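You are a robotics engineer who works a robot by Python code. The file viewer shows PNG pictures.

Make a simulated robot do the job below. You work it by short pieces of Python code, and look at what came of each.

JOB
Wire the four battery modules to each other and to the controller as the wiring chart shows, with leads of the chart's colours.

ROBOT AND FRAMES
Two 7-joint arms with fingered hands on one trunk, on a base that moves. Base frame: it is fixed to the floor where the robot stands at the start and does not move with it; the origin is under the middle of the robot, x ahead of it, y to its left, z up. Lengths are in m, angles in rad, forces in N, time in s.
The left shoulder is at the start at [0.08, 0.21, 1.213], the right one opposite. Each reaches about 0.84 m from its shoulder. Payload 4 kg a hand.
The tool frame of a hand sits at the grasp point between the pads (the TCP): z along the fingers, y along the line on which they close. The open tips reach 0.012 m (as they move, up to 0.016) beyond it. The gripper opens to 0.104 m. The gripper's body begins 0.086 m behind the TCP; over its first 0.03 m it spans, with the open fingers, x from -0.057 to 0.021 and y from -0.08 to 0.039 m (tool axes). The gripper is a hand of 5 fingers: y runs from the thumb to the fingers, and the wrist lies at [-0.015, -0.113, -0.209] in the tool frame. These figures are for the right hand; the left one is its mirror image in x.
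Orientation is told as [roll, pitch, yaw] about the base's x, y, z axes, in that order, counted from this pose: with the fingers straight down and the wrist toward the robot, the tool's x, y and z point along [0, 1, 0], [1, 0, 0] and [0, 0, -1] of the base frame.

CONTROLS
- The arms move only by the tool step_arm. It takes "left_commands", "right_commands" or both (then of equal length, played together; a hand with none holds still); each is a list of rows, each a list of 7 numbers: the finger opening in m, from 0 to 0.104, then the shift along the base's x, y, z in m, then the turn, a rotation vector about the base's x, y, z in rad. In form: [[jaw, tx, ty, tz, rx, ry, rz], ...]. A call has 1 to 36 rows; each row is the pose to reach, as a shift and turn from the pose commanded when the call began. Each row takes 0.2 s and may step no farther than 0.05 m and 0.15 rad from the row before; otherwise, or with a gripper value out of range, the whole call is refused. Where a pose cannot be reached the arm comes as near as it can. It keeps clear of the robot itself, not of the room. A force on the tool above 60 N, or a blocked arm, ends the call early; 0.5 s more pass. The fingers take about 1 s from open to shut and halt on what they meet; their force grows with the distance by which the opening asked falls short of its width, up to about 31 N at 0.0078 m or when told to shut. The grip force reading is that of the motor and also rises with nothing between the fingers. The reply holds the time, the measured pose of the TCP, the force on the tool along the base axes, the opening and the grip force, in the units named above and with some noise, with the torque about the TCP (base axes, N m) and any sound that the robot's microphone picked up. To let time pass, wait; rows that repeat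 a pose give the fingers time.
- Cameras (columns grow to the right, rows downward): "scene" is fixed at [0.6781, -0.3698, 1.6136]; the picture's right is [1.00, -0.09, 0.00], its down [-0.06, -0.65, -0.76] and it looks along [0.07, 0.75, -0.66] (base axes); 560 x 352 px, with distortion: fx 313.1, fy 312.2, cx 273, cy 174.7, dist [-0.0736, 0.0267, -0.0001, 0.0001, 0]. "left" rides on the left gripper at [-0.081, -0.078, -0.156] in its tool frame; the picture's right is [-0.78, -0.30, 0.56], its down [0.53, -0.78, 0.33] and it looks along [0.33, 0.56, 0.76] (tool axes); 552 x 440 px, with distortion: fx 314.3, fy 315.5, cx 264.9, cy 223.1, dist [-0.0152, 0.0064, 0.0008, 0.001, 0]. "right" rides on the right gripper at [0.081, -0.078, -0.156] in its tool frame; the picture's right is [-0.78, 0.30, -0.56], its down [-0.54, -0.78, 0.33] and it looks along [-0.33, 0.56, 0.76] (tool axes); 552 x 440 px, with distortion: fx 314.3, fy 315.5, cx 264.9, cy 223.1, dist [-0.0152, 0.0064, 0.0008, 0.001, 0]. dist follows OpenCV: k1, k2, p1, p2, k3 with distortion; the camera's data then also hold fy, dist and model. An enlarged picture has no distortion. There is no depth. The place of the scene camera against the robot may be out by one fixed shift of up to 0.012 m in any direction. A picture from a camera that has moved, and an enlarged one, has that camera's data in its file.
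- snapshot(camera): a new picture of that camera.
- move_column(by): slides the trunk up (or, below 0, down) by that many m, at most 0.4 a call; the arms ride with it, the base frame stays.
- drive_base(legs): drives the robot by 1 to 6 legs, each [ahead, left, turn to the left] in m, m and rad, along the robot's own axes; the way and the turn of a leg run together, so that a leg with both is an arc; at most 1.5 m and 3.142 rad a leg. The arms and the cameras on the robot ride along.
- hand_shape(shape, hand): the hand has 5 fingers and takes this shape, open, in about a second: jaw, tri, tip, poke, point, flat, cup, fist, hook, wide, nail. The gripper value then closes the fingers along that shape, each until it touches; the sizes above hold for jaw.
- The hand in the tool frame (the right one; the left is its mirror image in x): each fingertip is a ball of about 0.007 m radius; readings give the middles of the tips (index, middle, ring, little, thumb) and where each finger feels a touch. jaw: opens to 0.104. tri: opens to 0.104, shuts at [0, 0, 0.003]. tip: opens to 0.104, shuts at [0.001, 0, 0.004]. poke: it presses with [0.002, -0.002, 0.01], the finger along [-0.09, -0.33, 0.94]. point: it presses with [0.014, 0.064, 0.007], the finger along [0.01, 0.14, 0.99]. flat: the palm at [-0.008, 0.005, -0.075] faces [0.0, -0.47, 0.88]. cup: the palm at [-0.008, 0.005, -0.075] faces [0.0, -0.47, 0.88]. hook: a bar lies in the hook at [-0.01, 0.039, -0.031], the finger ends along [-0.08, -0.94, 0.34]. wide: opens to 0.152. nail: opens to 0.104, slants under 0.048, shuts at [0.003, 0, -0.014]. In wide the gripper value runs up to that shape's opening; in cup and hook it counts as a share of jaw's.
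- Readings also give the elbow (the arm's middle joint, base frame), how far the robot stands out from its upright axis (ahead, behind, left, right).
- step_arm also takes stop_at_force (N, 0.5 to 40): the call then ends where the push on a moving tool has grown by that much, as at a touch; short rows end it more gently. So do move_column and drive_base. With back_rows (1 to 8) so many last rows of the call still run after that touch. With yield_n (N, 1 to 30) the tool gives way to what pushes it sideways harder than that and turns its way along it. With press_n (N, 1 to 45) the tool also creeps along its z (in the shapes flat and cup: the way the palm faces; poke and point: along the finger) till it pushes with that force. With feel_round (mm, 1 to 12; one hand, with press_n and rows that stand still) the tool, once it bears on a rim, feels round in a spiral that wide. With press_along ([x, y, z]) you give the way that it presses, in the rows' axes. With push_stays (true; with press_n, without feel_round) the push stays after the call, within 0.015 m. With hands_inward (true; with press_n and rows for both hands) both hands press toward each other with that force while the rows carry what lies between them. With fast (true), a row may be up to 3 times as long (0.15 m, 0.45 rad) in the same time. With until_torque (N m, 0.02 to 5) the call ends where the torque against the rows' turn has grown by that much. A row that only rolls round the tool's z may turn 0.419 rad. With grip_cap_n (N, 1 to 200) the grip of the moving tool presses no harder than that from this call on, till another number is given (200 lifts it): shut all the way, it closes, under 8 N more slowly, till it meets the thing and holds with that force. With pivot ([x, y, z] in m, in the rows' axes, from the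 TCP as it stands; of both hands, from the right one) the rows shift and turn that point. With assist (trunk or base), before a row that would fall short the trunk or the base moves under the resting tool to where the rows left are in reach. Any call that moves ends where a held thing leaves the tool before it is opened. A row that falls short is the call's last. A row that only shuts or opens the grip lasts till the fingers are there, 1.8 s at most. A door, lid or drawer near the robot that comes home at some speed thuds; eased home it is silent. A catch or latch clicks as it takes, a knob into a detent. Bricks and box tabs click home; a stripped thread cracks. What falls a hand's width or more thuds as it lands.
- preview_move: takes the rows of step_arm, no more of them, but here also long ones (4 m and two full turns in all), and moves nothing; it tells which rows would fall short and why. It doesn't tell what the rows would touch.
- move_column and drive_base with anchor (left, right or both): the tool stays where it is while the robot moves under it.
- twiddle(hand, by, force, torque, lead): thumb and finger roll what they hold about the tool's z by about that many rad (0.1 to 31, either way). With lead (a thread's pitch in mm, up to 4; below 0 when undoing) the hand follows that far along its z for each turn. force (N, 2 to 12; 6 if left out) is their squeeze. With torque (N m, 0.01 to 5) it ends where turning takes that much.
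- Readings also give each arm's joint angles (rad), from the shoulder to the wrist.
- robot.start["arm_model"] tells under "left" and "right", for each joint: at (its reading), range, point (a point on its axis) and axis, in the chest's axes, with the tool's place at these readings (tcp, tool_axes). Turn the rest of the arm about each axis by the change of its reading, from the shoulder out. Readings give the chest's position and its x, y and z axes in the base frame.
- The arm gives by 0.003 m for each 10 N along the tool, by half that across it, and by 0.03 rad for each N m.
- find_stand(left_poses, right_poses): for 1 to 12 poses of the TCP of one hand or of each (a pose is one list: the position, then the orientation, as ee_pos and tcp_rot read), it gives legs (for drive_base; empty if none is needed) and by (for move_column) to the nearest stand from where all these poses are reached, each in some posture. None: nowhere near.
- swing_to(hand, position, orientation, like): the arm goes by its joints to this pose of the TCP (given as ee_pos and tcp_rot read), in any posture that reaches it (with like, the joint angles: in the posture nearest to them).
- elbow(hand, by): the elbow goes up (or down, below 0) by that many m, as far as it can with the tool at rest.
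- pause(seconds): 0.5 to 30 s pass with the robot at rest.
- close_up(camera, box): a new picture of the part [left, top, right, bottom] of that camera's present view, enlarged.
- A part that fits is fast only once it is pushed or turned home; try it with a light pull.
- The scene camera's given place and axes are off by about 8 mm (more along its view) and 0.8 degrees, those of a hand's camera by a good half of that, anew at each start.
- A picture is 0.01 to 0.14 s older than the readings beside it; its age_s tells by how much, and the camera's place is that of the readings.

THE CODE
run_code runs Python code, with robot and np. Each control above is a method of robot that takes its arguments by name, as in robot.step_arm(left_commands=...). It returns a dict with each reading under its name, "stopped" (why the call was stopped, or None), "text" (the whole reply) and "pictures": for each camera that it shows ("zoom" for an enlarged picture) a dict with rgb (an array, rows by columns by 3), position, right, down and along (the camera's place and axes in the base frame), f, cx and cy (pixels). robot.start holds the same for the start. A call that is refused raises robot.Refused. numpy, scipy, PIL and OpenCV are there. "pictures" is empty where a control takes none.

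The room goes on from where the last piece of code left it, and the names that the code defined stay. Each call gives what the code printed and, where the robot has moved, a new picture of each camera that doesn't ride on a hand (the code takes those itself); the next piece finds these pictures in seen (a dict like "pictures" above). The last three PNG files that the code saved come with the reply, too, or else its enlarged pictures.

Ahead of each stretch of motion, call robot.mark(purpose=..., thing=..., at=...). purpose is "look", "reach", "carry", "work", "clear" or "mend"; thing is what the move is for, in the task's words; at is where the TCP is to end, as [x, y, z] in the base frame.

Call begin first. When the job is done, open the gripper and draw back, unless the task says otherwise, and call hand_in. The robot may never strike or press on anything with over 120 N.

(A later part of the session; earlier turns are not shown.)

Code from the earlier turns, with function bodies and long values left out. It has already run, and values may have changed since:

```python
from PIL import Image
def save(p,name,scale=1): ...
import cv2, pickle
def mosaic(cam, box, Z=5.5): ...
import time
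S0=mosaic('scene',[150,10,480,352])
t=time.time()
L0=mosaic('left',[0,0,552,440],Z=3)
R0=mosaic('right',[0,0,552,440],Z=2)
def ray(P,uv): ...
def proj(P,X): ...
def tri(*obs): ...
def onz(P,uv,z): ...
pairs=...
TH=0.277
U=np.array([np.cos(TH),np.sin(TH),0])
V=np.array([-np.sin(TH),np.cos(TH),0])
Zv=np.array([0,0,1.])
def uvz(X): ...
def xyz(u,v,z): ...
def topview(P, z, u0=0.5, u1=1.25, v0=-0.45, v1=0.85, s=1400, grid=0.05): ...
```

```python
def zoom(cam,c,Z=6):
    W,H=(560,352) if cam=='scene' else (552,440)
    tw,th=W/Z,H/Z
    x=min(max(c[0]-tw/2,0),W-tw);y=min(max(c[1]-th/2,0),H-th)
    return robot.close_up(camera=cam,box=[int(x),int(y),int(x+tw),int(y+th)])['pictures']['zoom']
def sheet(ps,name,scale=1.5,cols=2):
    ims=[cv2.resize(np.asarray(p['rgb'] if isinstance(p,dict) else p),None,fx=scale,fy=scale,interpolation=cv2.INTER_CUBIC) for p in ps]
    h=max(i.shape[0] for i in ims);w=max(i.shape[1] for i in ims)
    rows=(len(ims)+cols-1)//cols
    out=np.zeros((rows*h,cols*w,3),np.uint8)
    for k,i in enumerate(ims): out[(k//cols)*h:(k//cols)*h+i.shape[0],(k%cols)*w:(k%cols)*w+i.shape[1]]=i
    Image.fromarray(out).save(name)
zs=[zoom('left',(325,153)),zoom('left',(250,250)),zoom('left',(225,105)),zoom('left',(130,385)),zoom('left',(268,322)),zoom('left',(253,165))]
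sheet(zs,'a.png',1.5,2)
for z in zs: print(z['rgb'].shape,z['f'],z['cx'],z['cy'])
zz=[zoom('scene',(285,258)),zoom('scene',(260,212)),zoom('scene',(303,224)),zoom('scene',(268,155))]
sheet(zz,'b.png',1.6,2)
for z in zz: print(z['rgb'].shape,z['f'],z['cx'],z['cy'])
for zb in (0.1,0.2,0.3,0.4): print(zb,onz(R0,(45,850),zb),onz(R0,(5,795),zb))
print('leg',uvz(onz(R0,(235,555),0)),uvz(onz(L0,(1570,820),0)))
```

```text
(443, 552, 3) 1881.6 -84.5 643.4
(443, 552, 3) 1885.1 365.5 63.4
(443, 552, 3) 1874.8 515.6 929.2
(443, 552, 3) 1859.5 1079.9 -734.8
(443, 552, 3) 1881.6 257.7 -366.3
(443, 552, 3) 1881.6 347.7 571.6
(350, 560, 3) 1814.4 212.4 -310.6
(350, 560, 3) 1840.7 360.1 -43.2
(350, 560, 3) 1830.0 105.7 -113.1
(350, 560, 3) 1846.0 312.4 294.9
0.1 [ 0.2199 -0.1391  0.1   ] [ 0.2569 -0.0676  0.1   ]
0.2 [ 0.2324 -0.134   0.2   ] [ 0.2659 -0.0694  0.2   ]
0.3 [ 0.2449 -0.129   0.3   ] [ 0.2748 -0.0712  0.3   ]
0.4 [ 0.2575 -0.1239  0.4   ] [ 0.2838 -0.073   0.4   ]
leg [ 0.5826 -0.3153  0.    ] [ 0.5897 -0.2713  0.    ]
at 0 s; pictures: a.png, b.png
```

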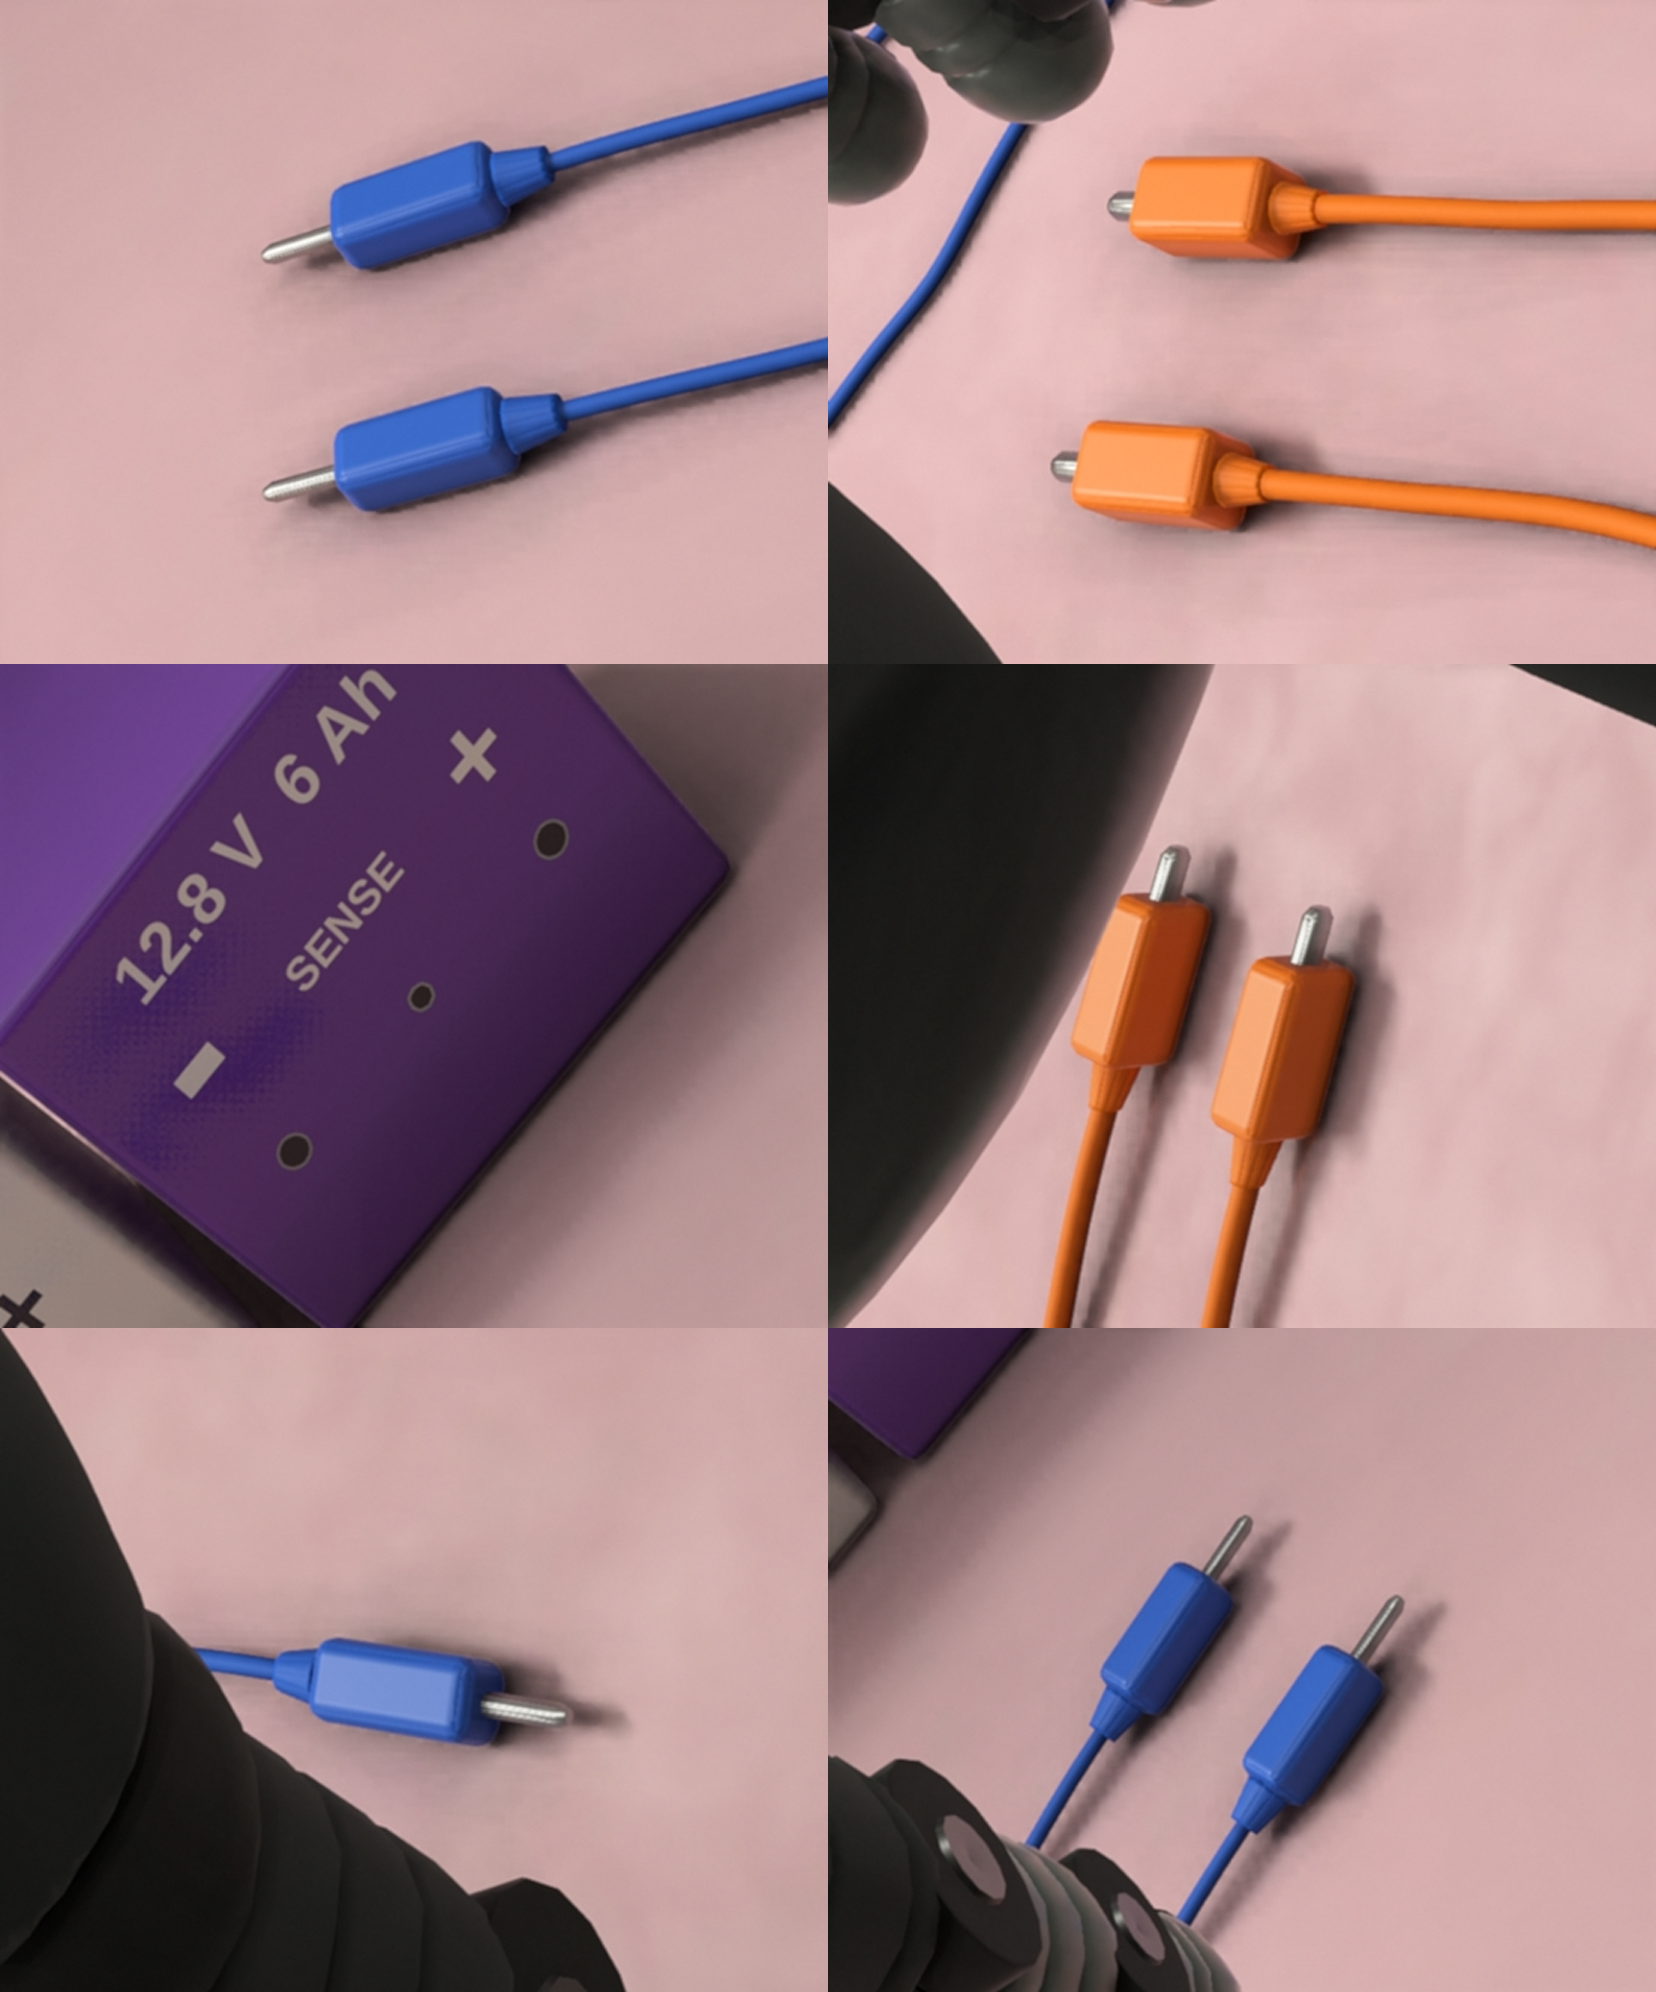

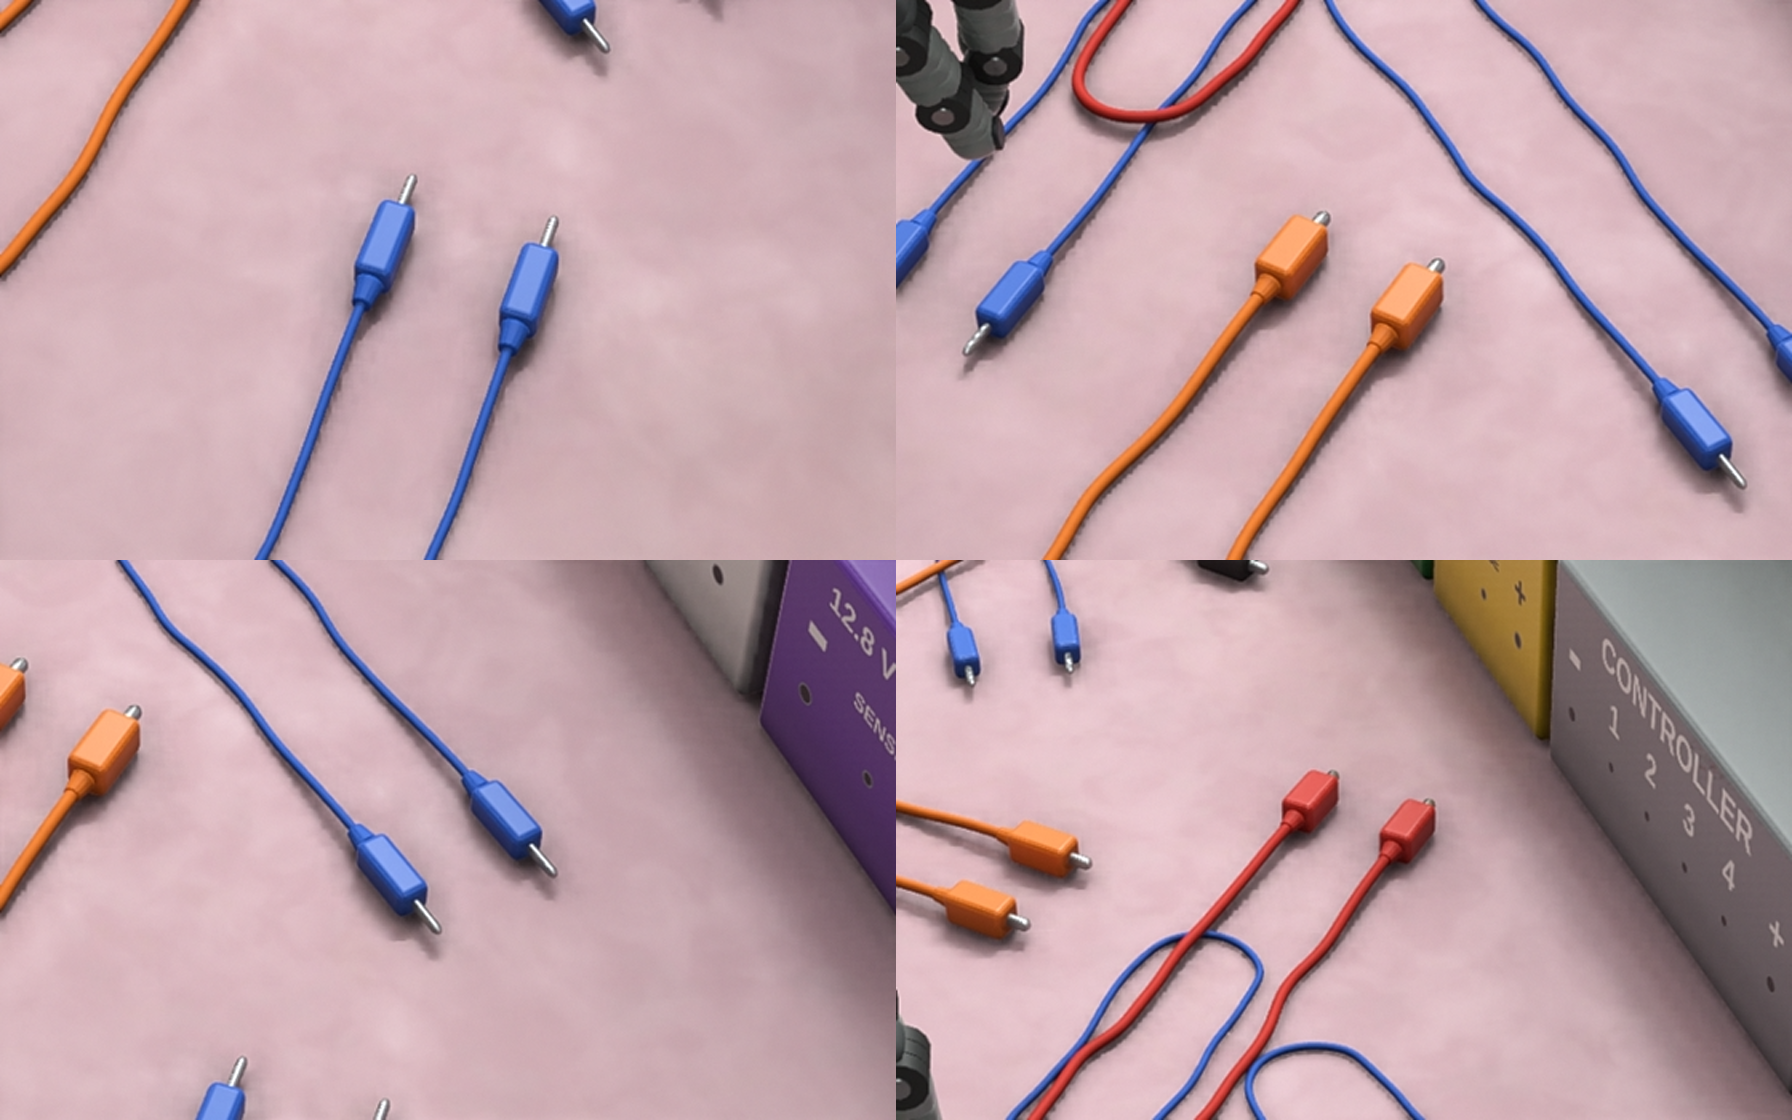

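```python
from scipy.optimize import least_squares
from scipy.spatial.transform import Rotation as Rot
from scipy.ndimage import distance_transform_edt, map_coordinates, gaussian_filter
def colscore(rgb,col):
    f=rgb.astype(np.float32)+8;R,G,B=f[...,0],f[...,1],f[...,2]
    if col=='blue': return (B-R)/(B+R)-0.12
    if col=='orange': return (R-B)/(R+B)-0.27
    if col=='red': return (R-G)/(R+G)-0.24
    if col=='black': return (95-f.max(-1))/200
def sdf_of(P,col):
    key='sdf_'+col
    if key not in P:
        s=gaussian_filter(colscore(P['rgb'],col),0.7)
        s=cv2.resize(s,None,fx=2,fy=2,interpolation=cv2.INTER_LINEAR)
        m=s>0
        d=np.where(m,-(distance_transform_edt(m)-0.5),distance_transform_edt(~m)-0.5)/2
        P[key]=gaussian_filter(d,1.0)
    return P[key]
def samp(d,uv):
    return map_coordinates(d,[uv[:,1]*2+0.5,uv[:,0]*2+0.5],order=1,mode='nearest')
_i=np.arange(120)+0.5;_ph=np.arccos(1-2*_i/120);_th=np.pi*(1+5**.5)*_i
SPH=np.c_[np.cos(_th)*np.sin(_ph),np.sin(_th)*np.sin(_ph),np.cos(_ph)]
SPH=np.vstack([SPH,np.eye(3),-np.eye(3)])
CORN=np.array([[a,b,c] for a in(-1,1) for b in (-1,1) for c in (-1,1)],float)
_a=np.linspace(0,2*np.pi,24,endpoint=False);CIRC=np.c_[0*_a,np.cos(_a),np.sin(_a)]
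def parts(D):
    # plug frame: origin body centre, x along the pin, z up
    h=np.array([D['L'],D['W'],D['H']])/2-D['r']
    box=(CORN[:,None,:]*h+SPH[None]*D['r']).reshape(-1,3)
    boot=np.vstack([CIRC*D['b0']+[-D['L']/2,0,0],CIRC*D['b1']+[-D['L']/2-D['bl'],0,0]])
    pin=np.vstack([CIRC*D['pr']+[D['L']/2,0,0],SPH*D['pr']+[D['L']/2+D['pl']-D['pr'],0,0]])
    cord=np.vstack([CIRC*D['cr']+[-D['L']/2-D['bl'],0,0],CIRC*D['cr']+[-D['L']/2-D['bl']-0.01,0,0]])
    return box,boot,pin,cord
NA=72;_b=np.linspace(0,2*np.pi,NA,endpoint=False)
def hull(uv): return cv2.convexHull(uv.astype(np.float32))[:,0,:].astype(float)
def radial(uv,c):
    # outline points of the convex hull on NA rays from c
    from scipy.spatial import ConvexHull
    eq=ConvexHull(uv).equations; n=eq[:,:2]; off=-(eq[:,2]+n@c)
    d=np.c_[np.cos(_b),np.sin(_b)]; den=d@n.T
    t=np.where(den>1e-9,off[None]/np.maximum(den,1e-9),1e9).min(1)
    return c+d*t[:,None]
def inside(pts,uv,marg=1.5):
    from scipy.spatial import ConvexHull
    eq=ConvexHull(uv).equations
    return (pts@eq[:,:2].T+eq[:,2]).max(1)<marg
def outline(P,D,c,R):
    pr=[proj(P,p@R.T+c) for p in parts(D)]
    o=radial(pr[0],proj(P,c)); ob=radial(pr[1],pr[1].mean(0))[::3]
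    return o,ob,pr
def vis_w(P,D,c,R):
    o,ob,pr=outline(P,D,c,R)
    w=~(inside(o,pr[1],2.5)|inside(o,pr[2],2.5)|inside(o,pr[3],2.5)); wb=~(inside(ob,pr[0],2.5)|inside(ob,pr[3],2.5))
    return np.r_[w,wb].astype(float)
def sil_res(P,col,D,c,R,w):
    o,ob,pr=outline(P,D,c,R)
    return samp(sdf_of(P,col),np.vstack([o,ob]))*w
def draw_plug(P,D,c,R,half=70,sc=3,color=(0,255,0)):
    cc=proj(P,c);x0,y0=int(cc[0]-half),int(cc[1]-half)
    M=np.array([[sc,0,-x0*sc],[0,sc,-y0*sc]],float)
    im=cv2.warpAffine(P['rgb'],M,(2*half*sc,2*half*sc),flags=cv2.INTER_CUBIC)
    for p in parts(D)[:3]:
        h=(hull(proj(P,p@R.T+c))-[x0,y0])*sc
        cv2.polylines(im,[np.round(h*16).astype(np.int32)],True,color,1,cv2.LINE_AA,4)
    return im
def Rz(a): return Rot.from_rotvec([0,0,a]).as_matrix()
DB=dict(L=0.030,W=0.013,H=0.014,r=0.002,b0=0.005,b1=0.003,bl=0.01,pr=0.002,pl=0.015,cr=0.002)
DO=dict(L=0.030,W=0.016,H=0.020,r=0.002,b0=0.005,b1=0.0035,bl=0.01,pr=0.0028,pl=0.012,cr=0.003)
def fitdims(D,col,items):
    # items: (picture, centre guess, yaw); every picture gets its own pose on the table
    keys=['L','W','H','r','b0','b1','bl']
    x0=[D[k] for k in keys]
    for P,c,y in items: x0+= [c[0],c[1],y]
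    x0=np.array(x0)
    def un(x):
        d=dict(D);d.update(zip(keys,x[:7]));return d,[(P,np.array([x[7+3*i],x[8+3*i],0.857+d['H']/2]),Rz(x[9+3*i])) for i,(P,c,y) in enumerate(items)]
    for it in range(3):
        d,ps=un(x0);ws=[vis_w(P,d,c,R) for P,c,R in ps]
        def f(x):
            d,ps=un(x);return np.concatenate([sil_res(P,col,d,c,R,w) for (P,c,R),w in zip(ps,ws)])
        s=least_squares(f,x0,loss='soft_l1',f_scale=1,x_scale=np.r_[[.001]*7,[.001,.001,.05]*len(items)],diff_step=None,max_nfev=25);x0=s.x
    print(np.std(s.fun));return un(x0)
def guess(P,tip,boot,z,D):
    a=onz(P,tip,z);b=onz(P,boot,z);d=(a-b)/np.linalg.norm(a-b)
    print('len',np.linalg.norm(a-b))
    return P,(a+b)/2-d*(D['pl']-D['bl'])/2,np.arctan2(d[1],d[0])
q=lambda x,y,k:((x-828*(k%2))/1.5,(y-664*(k//2))/1.5)
q2=lambda x,y,k:((x-896*(k%2))/1.6,(y-560*(k//2))/1.6)
itb=[guess(zs[0],q(263,258,0),q(553,161,0),0.864,DB),guess(zs[0],q(263,495,0),q(565,410,0),0.864,DB),guess(zs[4],q(570,1717,4),q(275,1668,4),0.864,DB),
guess(zs[5],q(1248,1517,5),q(1102,1735,5),0.864,DB),guess(zz[0],q2(413,176,0),q2(362,303,0),0.864,DB),guess(zz[2],q2(439,932,2),q2(353,828,2),0.864,DB)]
DB,pb=fitdims(DB,'blue',itb);print(DB)
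ito=[guess(zs[1],q(1108,205,1),q(1320,207,1),0.867,DO),guess(zs[1],q(1051,466,1),q(1265,483,1),0.867,DO),guess(zs[3],q(1321,907,3),q(1245,1187,3),0.867,DO),guess(zz[1],q2(1326,213,1),q2(1262,295,1),0.867,DO),guess(zz[3],q2(1091,861,3),q2(1000,834,3),0.867,DO)]
DO,po=fitdims(DO,'orange',ito);print(DO)
sheet([draw_plug(P,DB,c,R,110,2) for P,c,R in pb]+[draw_plug(P,DO,c,R,110,2) for P,c,R in po],'a.png',1,4)
```

```text
len 0.049865186153139236
len 0.049957786705218735
len 0.050878353505026785
len 0.049080614078970144
len 0.04845086708680783
len 0.0501972691606254
0.2279598295237305
{'L': np.float64(0.027663151439567633), 'W': np.float64(0.0008013009775257176), 'H': np.float64(0.012161388006018655), 'r': np.float64(0.0031250902158225058), 'b0': np.float64(0.004587778937590218), 'b1': np.float64(0.0030073369370445455), 'bl': np.float64(0.007759229701667029), 'pr': 0.002, 'pl': 0.015, 'cr': 0.002}
len 0.04521202240909131
len 0.04506361400095908
len 0.04531962736092524
len 0.043146602894022244
len 0.04353249932856874
0.6561177998471222
{'L': np.float64(0.027986451192094496), 'W': np.float64(0.01466758744397872), 'H': np.float64(0.015616096867524338), 'r': np.float64(0.0030720476476017527), 'b0': np.float64(0.0026792635709717077), 'b1': np.float64(0.0022236844688906816), 'bl': np.float64(0.038224918743219094), 'pr': 0.0028, 'pl': 0.012, 'cr': 0.003}
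at 0 s; pictures: a.png
```

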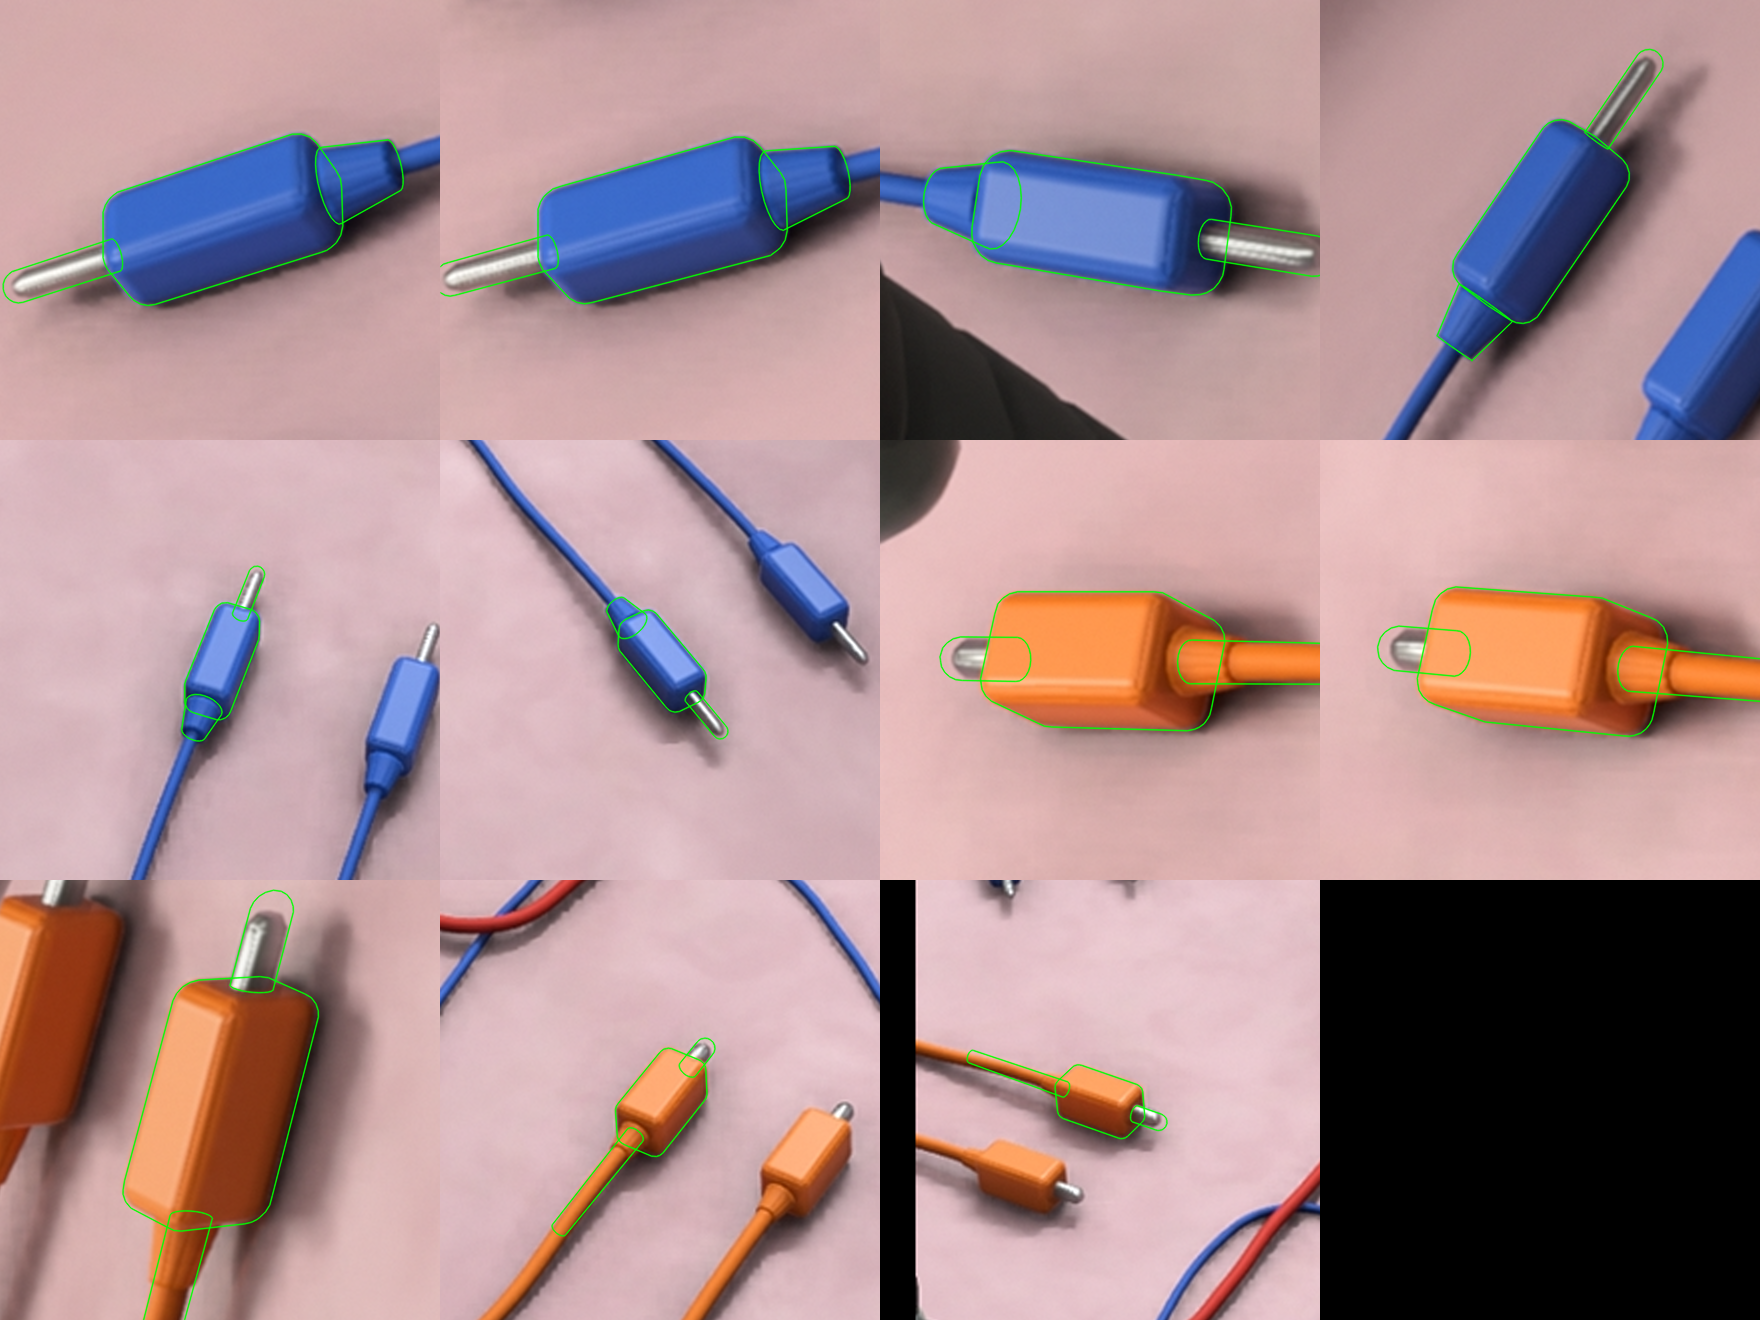

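```python
DB=dict(L=0.0277,W=0.0119,H=0.0119,r=0.003,b0=0.0046,b1=0.003,bl=0.0078,pr=0.00175,pl=0.014,cr=0.0018)
DO=dict(L=0.028,W=0.015,H=0.015,r=0.003,b0=0.0046,b1=0.0032,bl=0.0078,pr=0.0027,pl=0.0095,cr=0.0026)
AM=robot.start['arm_model']
R00=np.array([[0,1,0],[1,0,0],[0,0,-1.]])  # columns: tool x,y,z at zero orientation
def rpy2R(r): return Rot.from_euler('xyz',r).as_matrix()@R00
def R2rpy(R): return Rot.from_matrix(R@R00.T).as_euler('xyz')
def rodr(a,t):
    K=np.array([[0,-a[2],a[1]],[a[2],0,-a[0]],[-a[1],a[0],0]]);return np.eye(3)+np.sin(t)*K+(1-np.cos(t))*K@K
def fk(h,q,full=False):
    m=AM[h];R=np.eye(3);t=np.zeros(3);pts=[];axs=[]
    for i in range(7):
        a=np.array(m['axis'][i]);a=a/np.linalg.norm(a);p=np.array(m['point'][i])
        pts.append(R@p+t);axs.append(R@a)
        Ri=rodr(a,q[i]-m['at'][i]);t=R@(p-Ri@p)+t;R=R@Ri
    P=R@np.array(m['tcp'])+t;RR=R@np.array(m['tool_axes']).T
    return (P,RR,np.array(pts),np.array(axs)) if full else (P,RR)
def ik(h,P,R,q0,it=60):
    q=np.array(q0,float);rg=np.array(AM[h]['range']);mid=rg.mean(1);hw=(rg[:,1]-rg[:,0])/2
    for k in range(it):
        p,r,pts,ax=fk(h,q,True)
        e=np.r_[P-p,0.2*Rot.from_matrix(R@r.T).as_rotvec()]
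        J=np.vstack([np.cross(ax,p-pts).T,0.2*ax.T])
        Ji=J.T@np.linalg.inv(J@J.T+1e-4*np.eye(6))
        g=-0.1*((q-mid)/hw)**5
        dq=Ji@e+((np.eye(7)-Ji@J)@g if k<it-10 else 0)
        n=np.abs(dq).max()
        if n>0.3:dq*=0.3/n
        q=np.clip(q+dq,rg[:,0]+0.01,rg[:,1]-0.01)
    return q,np.linalg.norm(e)
def hand_R(h,ang,tilt=0.0,roll=0.0):
    # pin heading ang (table frame), the pin toward the index side; tilt>0 leans the hand back, away from the pin
    d=Rz(ang)@U;n=Rz(ang)@V
    x=d if h=='right' else -d;z=-Zv;y=np.cross(z,x)
    R=np.c_[x,y,z]
    return rodr(d,roll)@rodr(n,-tilt)@R
SV=dict(zip(['P+','Ps','P-','W+','Ws','W-','C+','C4','C3','C2','C1','C-','Y+','Ys','Y-','G+','Gs','G-'],[-0.070,-0.031,0.009,0.069,0.108,0.148,0.208,0.248,0.288,0.328,0.368,0.408,0.468,0.508,0.548,0.608,0.648,0.688]))
def pose6(P,R): return list(map(float,P))+list(map(float,R2rpy(R)))
for h,names in (('left',['G-']),('left',['C-']),('left',['G-','C-']),('left',['G-','Ws']),('right',['P+']),('right',['P+','C4']),('right',['P+','G-'])):
    ps=[pose6(xyz(0.972,SV[n],0.899),hand_R(h,0,0.1)) for n in names]
    r=robot.find_stand(**{h+'_poses':ps});print(h,names,r['text'])
print(hand_R('left',0,0.1))
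```

```text
left ['G-'] legs: [[0.3, 0.3, 0.0]]
by: 0.0
left ['C-'] legs: [[0.3, 0.225, 0.0]]
by: 0.0
left ['G-', 'C-'] legs: [[0.3, 0.3, 0.0]]
by: 0.0
left ['G-', 'Ws'] legs: [[0.45, 0.225, 0.0]]
by: 0.0
right ['P+'] legs: [[0.45, 0.225, 0.0]]
by: 0.0
right ['P+', 'C4'] legs: [[0.375, 0.525, 0.0]]
by: 0.0
right ['P+', 'G-'] legs: [[0.3, 0.6, 0.0], [0.0, 0.0, 1.047]]
by: -0.1
[[-0.9571 -0.2735  0.096 ]
 [-0.2721  0.9619  0.0273]
 [-0.0998 -0.     -0.995 ]]
at 0 s; pictures: scene
```

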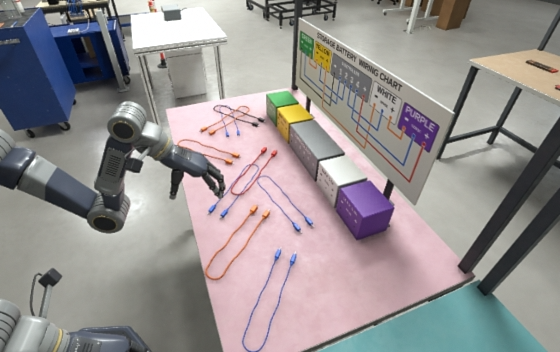

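```python
def tochest(P,R,st):
    u0,v0,hd,cz=st;Rb=Rz(TH+hd);c=xyz(u0,v0,cz)
    return Rb.T@(P-c),Rb.T@R
QS={h:[np.array(AM[h]['at'])] for h in AM}
rng=np.random.default_rng(0)
def ikbest(h,P,R,st,q0=None,tries=3):
    p,r=tochest(P,R,st);best=None
    for k in range(tries):
        q=np.array(AM[h]['at']) if q0 is None else np.array(q0)
        if k: q=q+rng.normal(0,0.6,7)
        q,e=ik(h,p,r,q)
        if best is None or e<best[1]: best=(q,e)
        if e<1e-3:break
    return best
for tilt in (0.1,0.3,0.5):
  for u0 in (0.30,0.35,0.40):
    st=(u0,0,0,1.213)
    s=''
    for dv in np.arange(-0.1,0.71,0.05):
        q,e=ikbest('left',xyz(0.972,dv,0.899),hand_R('left',0,tilt),st,tries=2)
        s+=' %.2f:%s'%(dv,'%.1f'%q[3] if e<1e-3 else ' - ')
    print(tilt,u0,s)
st=(0.38,0,0,1.213)
for ang in (-155,-140,-97,-55,0,45):
  for (u,v) in ((0.62,0.1),(0.62,0.35),(0.75,0.1),(0.75,0.35),(0.9,0.3)):
    q,e=ikbest('left',xyz(u,v,0.868),hand_R('left',np.radians(ang),0.1),st);print(ang,u,v,q.round(2),round(e,4))
```

```text
0.1 0.3  -0.10: -  -0.05: -  0.00: -  0.05: -  0.10: -  0.15:0.2 0.20:0.4 0.25:0.5 0.30:0.5 0.35:0.5 0.40:0.5 0.45:0.4 0.50:0.1 0.55: -  0.60: -  0.65: -  0.70: - 
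0.1 0.35  -0.10: -  -0.05: -  0.00: -  0.05:0.3 0.10:0.6 0.15:0.7 0.20:0.8 0.25:0.9 0.30:0.9 0.35:0.9 0.40:0.9 0.45:0.8 0.50:0.7 0.55:0.5 0.60:0.3 0.65: -  0.70: - 
0.1 0.4  -0.10: -  -0.05: -  0.00:0.5 0.05:0.7 0.10:0.9 0.15:1.0 0.20:1.1 0.25:1.2 0.30:1.2 0.35:1.2 0.40:1.2 0.45:1.1 0.50:1.0 0.55:0.9 0.60:0.7 0.65:0.5 0.70: - 
0.3 0.3  -0.10: -  -0.05: -  0.00: -  0.05:0.1 0.10:0.4 0.15:0.6 0.20:0.7 0.25:0.8 0.30:0.8 0.35:0.8 0.40:0.8 0.45:0.7 0.50:0.6 0.55:0.4 0.60: -  0.65: -  0.70: - 
0.3 0.35  -0.10: -  -0.05: -  0.00:0.4 0.05:0.7 0.10:0.8 0.15:1.0 0.20:1.1 0.25:1.1 0.30:1.1 0.35:1.1 0.40:1.1 0.45:1.0 0.50:1.0 0.55:0.8 0.60:0.6 0.65:0.4 0.70: - 
0.3 0.4  -0.10: -  -0.05:0.5 0.00:0.8 0.05:1.0 0.10:1.1 0.15:1.2 0.20:1.3 0.25:1.4 0.30:1.4 0.35:1.4 0.40:1.4 0.45:1.3 0.50:1.2 0.55:1.1 0.60:0.9 0.65:0.7 0.70:0.5
0.5 0.3  -0.10: -  -0.05: -  0.00:0.1 0.05:0.5 0.10:0.7 0.15:0.9 0.20:0.9 0.25:1.0 0.30:1.0 0.35:1.0 0.40:1.0 0.45:0.9 0.50:0.8 0.55:0.7 0.60:0.5 0.65:0.1 0.70: - 
0.5 0.35  -0.10: -  -0.05:0.3 0.00:0.6 0.05:0.9 0.10:1.0 0.15:1.1 0.20:1.2 0.25:1.3 0.30:1.3 0.35:1.3 0.40:1.3 0.45:1.2 0.50:1.1 0.55:1.0 0.60:0.8 0.65:0.6 0.70:0.3
0.5 0.4  -0.10:0.3 -0.05:0.7 0.00:0.9 0.05:1.1 0.10:1.3 0.15:1.4 0.20:1.4 0.25:1.5 0.30:1.5 0.35:1.5 0.40:1.5 0.45:1.4 0.50:1.4 0.55:1.2 0.60:1.1 0.65:0.9 0.70:0.7
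-155 0.62 0.1 [-0.23 -0.36  0.23  2.32  0.69 -1.69 -0.89] 0.0
-155 0.62 0.35 [ 0.21  1.59  2.14  1.86 -1.55 -1.66  2.99] 0.0235
-155 0.75 0.1 [ 0.15  0.14 -0.13  1.92  0.66 -1.8  -0.87] 0.0
-155 0.75 0.35 [ 1.33  0.58 -0.83  1.54  1.14 -1.92 -1.28] 0.0
-155 0.9 0.3 [ 0.64  0.77 -0.37  1.07  0.93 -1.76 -1.27] 0.0
-140 0.62 0.1 [-0.16 -0.5   0.11  2.39  0.56 -1.48 -0.69] 0.0
-140 0.62 0.35 [-0.86 -0.83  1.46  1.93  1.48 -1.59 -1.16] 0.0
-140 0.75 0.1 [ 0.03  0.05 -0.03  2.03  0.54 -1.67 -0.67] 0.0
-140 0.75 0.35 [ 1.1   0.39 -0.4   1.65  0.88 -1.97 -1.2 ] 0.0
-140 0.9 0.3 [ 0.6   0.66 -0.22  1.23  0.78 -1.71 -1.07] 0.0
-97 0.62 0.1 [-0.35 -0.75 -0.25  2.47 -0.35 -1.11  0.45] 0.0
-97 0.62 0.35 [ 0.34 -0.22  0.85  2.18  0.83 -1.81 -0.95] 0.0
-97 0.75 0.1 [-0.17 -0.15 -0.13  2.19 -0.05 -1.4   0.2 ] 0.0
-97 0.75 0.35 [ 0.53  0.11  0.28  1.97  0.54 -1.7  -0.73] 0.0
-97 0.9 0.3 [ 0.33  0.4   0.09  1.6   0.35 -1.48 -0.44] 0.0
-55 0.62 0.1 [-0.08 -0.57 -0.84  2.31 -1.03 -1.59  1.25] 0.0
-55 0.62 0.35 [ 0.48 -0.58  0.43  2.4   0.43 -1.23 -0.14] 0.0
-55 0.75 0.1 [-0.38 -0.01 -0.3   2.08 -0.6  -1.74  1.12] 0.0
-55 0.75 0.35 [ 0.29 -0.1   0.22  2.15  0.04 -1.41  0.14] 0.0
-55 0.9 0.3 [ 0.08  0.32  0.11  1.72 -0.21 -1.41  0.42] 0.0
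0 0.62 0.1 [-1.86  1.69  2.27  1.99 -2.22 -0.88  2.01] 0.0039
0 0.62 0.35 [ 0.39 -0.44 -0.14  2.37 -0.65 -1.62  1.19] 0.0
0 0.75 0.1 [-1.55  0.59  1.15  1.69 -1.26 -1.91  1.63] 0.0
0 0.75 0.35 [-0.02  0.08  0.13  1.99 -0.67 -1.83  1.24] 0.0
0 0.9 0.3 [-0.34  0.57  0.43  1.41 -0.88 -1.72  1.33] 0.0
45 0.62 0.1 [-1.73  1.34  1.93  1.82 -1.82 -1.62  2.27] 0.0
45 0.62 0.35 [ 1.67 -0.32 -1.32  2.11 -1.07 -2.    1.56] 0.0007
45 0.75 0.1 [-1.3   1.21  1.66  1.41 -1.8  -1.75  2.23] 0.0
45 0.75 0.35 [-0.78  0.75  1.33  1.66 -1.42 -1.74  1.58] 0.0
45 0.9 0.3 [-0.43  1.    0.99  0.94 -1.41 -1.83  1.98] 0.0
at 0 s; pictures: none, as the robot has not moved
```

```python
S1=mosaic('scene',[0,90,200,352],Z=3)
im=S1['rgb'].copy()
for x in (0.0,0.1,0.15,0.2,0.27):
  for z in (0.2,0.5,0.86,1.1):
    p=proj(S1,[x,0,z]);cv2.circle(im,(int(p[0]),int(p[1])),3,(255,0,0),-1);cv2.putText(im,'%.2f,%.2f'%(x,z),(int(p[0])+3,int(p[1])),0,0.35,(255,255,0),1)
sheet([im],'a.png',1.5,1)
```

```text
at 0 s; pictures: a.png
```

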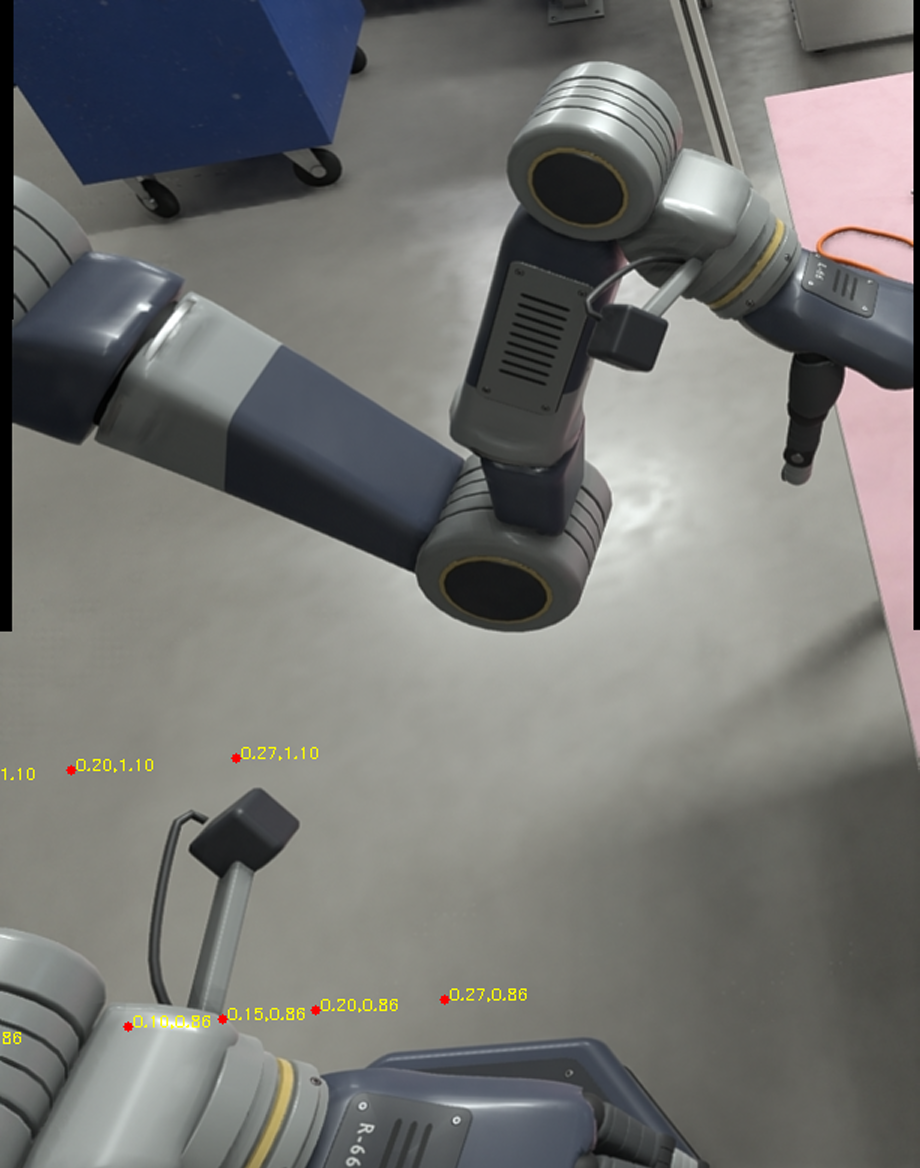

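```python
for k in range(3):
    p=robot.snapshot(camera='left')['pictures']['left'];print(p['position'],p['along'],p['right'],p['age_s'])
print([z['position'] for z in zs[:3]])
for st in ((0.40,0.07,0,1.27),(0.42,0.08,0,1.27)):
    print(st)
    for n,(u,v,z,a) in dict(b3b=(0.883,0.018,0.867,-83),b3a=(0.838,0.01,0.867,-83),Ws=(0.972,0.108,0.899,0),C3=(0.972,0.288,0.899,0),b2=(0.612,0.178,0.867,-140),G=(0.972,0.688,0.899,0),o2=(0.727,0.398,0.867,-55),blk=(0.943,0.646,0.867,-65),o1=(0.683,0.663,0.867,-155)).items():
        q,e=ikbest('left',xyz(u,v,z),hand_R('left',np.radians(a),0.1),st);print(n,q.round(2),round(e,4),'elbow',fk('left',q,True)[2][3]+[st[0],st[1],st[3]])
    for n,(u,v,z,a) in dict(o3b=(0.77,0.095,0.867,35),o3a=(0.74,0.13,0.867,35),Wp=(0.972,0.069,0.899,0),Pm=(0.972,0.009,0.899,0),b4=(0.785,-0.09,0.867,45)).items():
        q,e=ikbest('right',xyz(u,v,z),hand_R('right',np.radians(a),0.1),st);print(n,q.round(2),round(e,4),'elbow',fk('right',q,True)[2][3]+[st[0],st[1],st[3]])
for P in ([0.22,-0.40,-0.24],[0.25,-0.42,-0.26],[0.2,-0.45,-0.26]):
  for yaw in (0,-0.4,0.4):
    q,e=ik('right',np.array(P),Rz(yaw)@R00,AM['right']['at']);print(P,yaw,q.round(2),round(e,4),fk('right',q,True)[2][3])
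```

```text
[0.4622 0.1136 1.2156] [ 0.5546  0.3331 -0.7626] [-0.2973 -0.7767 -0.5554] 0.044
[0.4622 0.1136 1.2156] [ 0.5546  0.3331 -0.7626] [-0.2973 -0.7767 -0.5554] 0.044
[0.4622 0.1136 1.2156] [ 0.5546  0.3331 -0.7626] [-0.2973 -0.7767 -0.5554] 0.044
[array([0.4622, 0.1136, 1.2156]), array([0.4622, 0.1136, 1.2156]), array([0.4622, 0.1136, 1.2156])]
(0.4, 0.07, 0, 1.27)
b3b [-0.52  0.37 -0.23  1.44 -0.35 -1.32  0.92] 0.0 elbow [0.5588 0.2383 0.984 ]
b3a [-0.57  0.29 -0.28  1.55 -0.4  -1.39  1.  ] 0.0 elbow [0.5365 0.2487 0.9773]
Ws [-0.65  1.    0.32  0.56 -0.89 -1.76  2.03] 0.0 elbow [0.6669 0.128  1.0936]
C3 [-0.42  0.73  0.38  1.05 -0.91 -1.68  1.6 ] 0.0 elbow [0.6446 0.1962 1.0352]
b2 [-0.08 -0.71  0.08  2.27  0.62 -1.22 -0.92] 0.0 elbow [0.2665 0.2959 1.0563]
G [ 0.5   1.03  0.26  0.52 -0.74 -1.1   1.11] 0.0 elbow [0.6958 0.3941 1.0986]
o2 [ 0.27 -0.4   0.19  2.14  0.05 -1.1   0.21] 0.0 elbow [0.3485 0.2401 1.0015]
blk [ 0.66  0.78  0.3   0.84  0.18 -1.07 -0.51] 0.0 elbow [0.6378 0.397  1.0449]
o1 [ 1.28  0.97 -0.27  0.51  0.67 -1.95 -2.19] 0.0 elbow [0.5408 0.5085 1.0857]
o3b [-0.94  0.34 -0.07  1.48 -0.65 -1.93  1.8 ] 0.0 elbow [ 0.526  -0.0762  0.9806]
o3a [-1.11  0.39 -0.    1.42 -0.66 -1.98  1.89] 0.0 elbow [ 0.5193 -0.0556  0.9849]
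Wp [-0.64  1.12  0.17  0.34 -0.74 -1.74  2.17] 0.0 elbow [0.6842 0.0193 1.1218]
Pm [-0.62  0.95  0.31  0.67 -0.88 -1.77  1.97] 0.0 elbow [0.6625 0.0007 1.0801]
b4 [-0.13 -0.13 -0.32  1.96 -0.61 -1.51  1.19] 0.0 elbow [ 0.4213 -0.1537  0.9751]
(0.42, 0.08, 0, 1.27)
b3b [-0.56  0.35 -0.25  1.48 -0.38 -1.35  0.97] 0.0 elbow [0.5714 0.2497 0.9818]
b3a [-0.61  0.27 -0.31  1.58 -0.42 -1.42  1.05] 0.0 elbow [0.5513 0.26   0.9761]
Ws [-0.72  0.96  0.39  0.66 -0.94 -1.79  2.01] 0.0 elbow [0.6683 0.1293 1.0826]
C3 [-0.49  0.68  0.41  1.14 -0.92 -1.72  1.59] 0.0 elbow [0.6475 0.201  1.0257]
b2 [-0.11 -0.81  0.03  2.3   0.59 -1.12 -0.9 ] 0.0 elbow [0.2671 0.3148 1.0782]
G [ 0.47  0.92  0.29  0.71 -0.72 -1.16  1.04] 0.0 elbow [0.7026 0.3879 1.074 ]
o2 [ 0.27 -0.5   0.18  2.19  0.05 -1.05  0.23] 0.0 elbow [0.3434 0.2434 1.0161]
blk [ 0.65  0.71  0.31  0.97  0.19 -1.12 -0.51] 0.0 elbow [0.6443 0.3943 1.0299]
o1 [ 1.37  0.9  -0.39  0.65  0.76 -1.99 -2.15] 0.0 elbow [0.5354 0.5108 1.07  ]
o3b [-0.93  0.28 -0.12  1.56 -0.64 -1.97  1.82] 0.0 elbow [ 0.5371 -0.0811  0.9764]
o3a [ 1.11 -0.81 -1.64  1.49 -1.45 -1.46  1.6 ] 0.0 elbow [0.384  0.0546 1.0617]
Wp [-0.71  0.99  0.3   0.58 -0.86 -1.8   2.08] 0.0 elbow [0.6768 0.0312 1.0912]
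Pm [-0.68  0.86  0.38  0.83 -0.93 -1.8   1.9 ] 0.0 elbow [0.6603 0.0117 1.0613]
b4 [-0.08 -0.22 -0.34  2.02 -0.63 -1.47  1.17] 0.0 elbow [ 0.4144 -0.1432  0.9815]
[0.22, -0.4, -0.24] 0 [ 1.86  0.32 -0.51  2.3   1.   -2.   -0.64] 0.0469 [ 0.0467 -0.2809 -0.2904]
[0.22, -0.4, -0.24] -0.4 [ 1.29  0.17  0.09  2.45  0.61 -2.   -0.52] 0.0416 [ 0.0877 -0.238  -0.2989]
[0.22, -0.4, -0.24] 0.4 [ 1.86  0.46 -0.64  2.14  1.26 -2.   -0.83] 0.0647 [ 0.0326 -0.321  -0.2756]
[0.25, -0.42, -0.26] 0 [ 1.51  0.27 -0.21  2.19  0.8  -2.   -0.76] 0.0277 [ 0.0771 -0.27   -0.2944]
[0.25, -0.42, -0.26] -0.4 [ 0.85  0.15  0.41  2.34  0.46 -1.99 -0.57] 0.0 [ 0.1011 -0.2245 -0.2991]
[0.25, -0.42, -0.26] 0.4 [ 1.86  0.46 -0.7   2.03  1.14 -2.   -0.9 ] 0.0218 [ 0.0313 -0.322  -0.275 ]
[0.2, -0.45, -0.26] 0 [ 1.86  0.34 -0.39  2.11  0.96 -2.   -0.85] 0.0392 [ 0.0468 -0.2881 -0.2885]
[0.2, -0.45, -0.26] -0.4 [ 1.3   0.2   0.23  2.27  0.61 -2.   -0.72] 0.0248 [ 0.0932 -0.2485 -0.2975]
[0.2, -0.45, -0.26] 0.4 [ 1.86  0.49 -0.55  1.96  1.19 -2.   -1.04] 0.0666 [ 0.0321 -0.3276 -0.2728]
at 0 s; pictures: none, as the robot has not moved
```

```python
LOG=[]
def keep(r):
    global ST
    ST={**globals().get('ST',{}),**{k:v for k,v in r.items() if k not in('pictures',)}};LOG.append(r.get('text'));return r
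keep(robot.start)
def pose(h): return np.array(ST[h+'_ee_pos']),rpy2R(ST[h+'_tcp_rot'])
def leg_to(u0,v0,hd=0.0):
    x,y,th=ST['robot x, y, heading'];T=xyz(u0,v0,0)[:2]-[x,y];d=Rz(-th)[:2,:2]@T;t=TH+hd-th
    if abs(t)>1e-4:
        A=np.array([[np.sin(t),-(1-np.cos(t))],[1-np.cos(t),np.sin(t)]])/t;d=np.linalg.solve(A,d)
    return [float(d[0]),float(d[1]),float(t)]
leg=leg_to(0.41,0.075);print(leg)
robot.mark(purpose='reach',thing='blue lead for controller 3 and white sense',at=[float(a) for a in xyz(0.95,0.27,1.12)])
r=keep(robot.hand_shape(shape='tri',hand='left'));print(r['left_fingertips'],r['left_grip_width'])
r=keep(robot.move_column(by=0.06))
r=keep(robot.drive_base(legs=[leg]));print(r['text'])
```

```text
[0.3978697876126649, 0.1343975167065502, 0.28]
[[-0.0082, 0.0586, 0.0029], [0.0088, 0.0586, 0.0036], [0.0254, -0.0078, -0.0499], [0.0362, -0.0099, -0.056], [0.0005, -0.059, 0.0018]] 0.1021
time: 5.5
left_ee_pos: [0.8382, 0.5258, 1.1199]
left_tcp_rot: [-0.001, 0.004, 0.28]
left_ft_force: [-0.3, -0.1, -0.2]
left_torque: [0.02, -0.03, -0.02]
left_grip_width: 0.1021
left_gripper_force: 0.0
left_shape: tri
left_fingertips: [[-0.0082, 0.0586, 0.0029], [0.0088, 0.0586, 0.0036], [0.0252, -0.0067, -0.0554], [0.0355, -0.0082, -0.0616], [0.0, -0.0601, 0.0022]]
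left_joint angles: [0.023, 0.853, -0.023, 1.772, 0.021, -1.979, 0.012]
left_elbow: [0.5951, 0.4753, 1.0615]
right_ee_pos: [0.8322, 0.1463, 1.0465]
right_tcp_rot: [-0.001, 0.001, 0.281]
right_ft_force: [0.3, 0.3, -0.4]
right_torque: [-0.01, 0.0, 0.02]
right_grip_width: 0.1038
right_gripper_force: 0.1
right_shape: jaw
right_fingertips: [[0.0063, 0.0579, 0.0033], [-0.0115, 0.0592, 0.0045], [-0.0277, 0.0587, -0.0005], [-0.0432, 0.0566, -0.0184], [-0.0001, -0.0584, 0.0018]]
right_joint angles: [-0.028, 0.398, -0.103, 2.208, -0.045, -1.963, 0.105]
right_elbow: [0.6026, 0.0352, 0.988]
trunk travel left (down, up): [-0.648, 0.192]
robot x, y, heading: [0.3766, 0.1862, 0.28]
stands out: [0.617, 0.27, 0.277, 0.276]
chest position: [0.3773, 0.1887, 1.2738]
chest axes: [[0.9609, 0.2767, -0.0032], [-0.2767, 0.9609, -0.0004], [0.003, 0.0012, 1.0]]
at 6 s; pictures: scene
```

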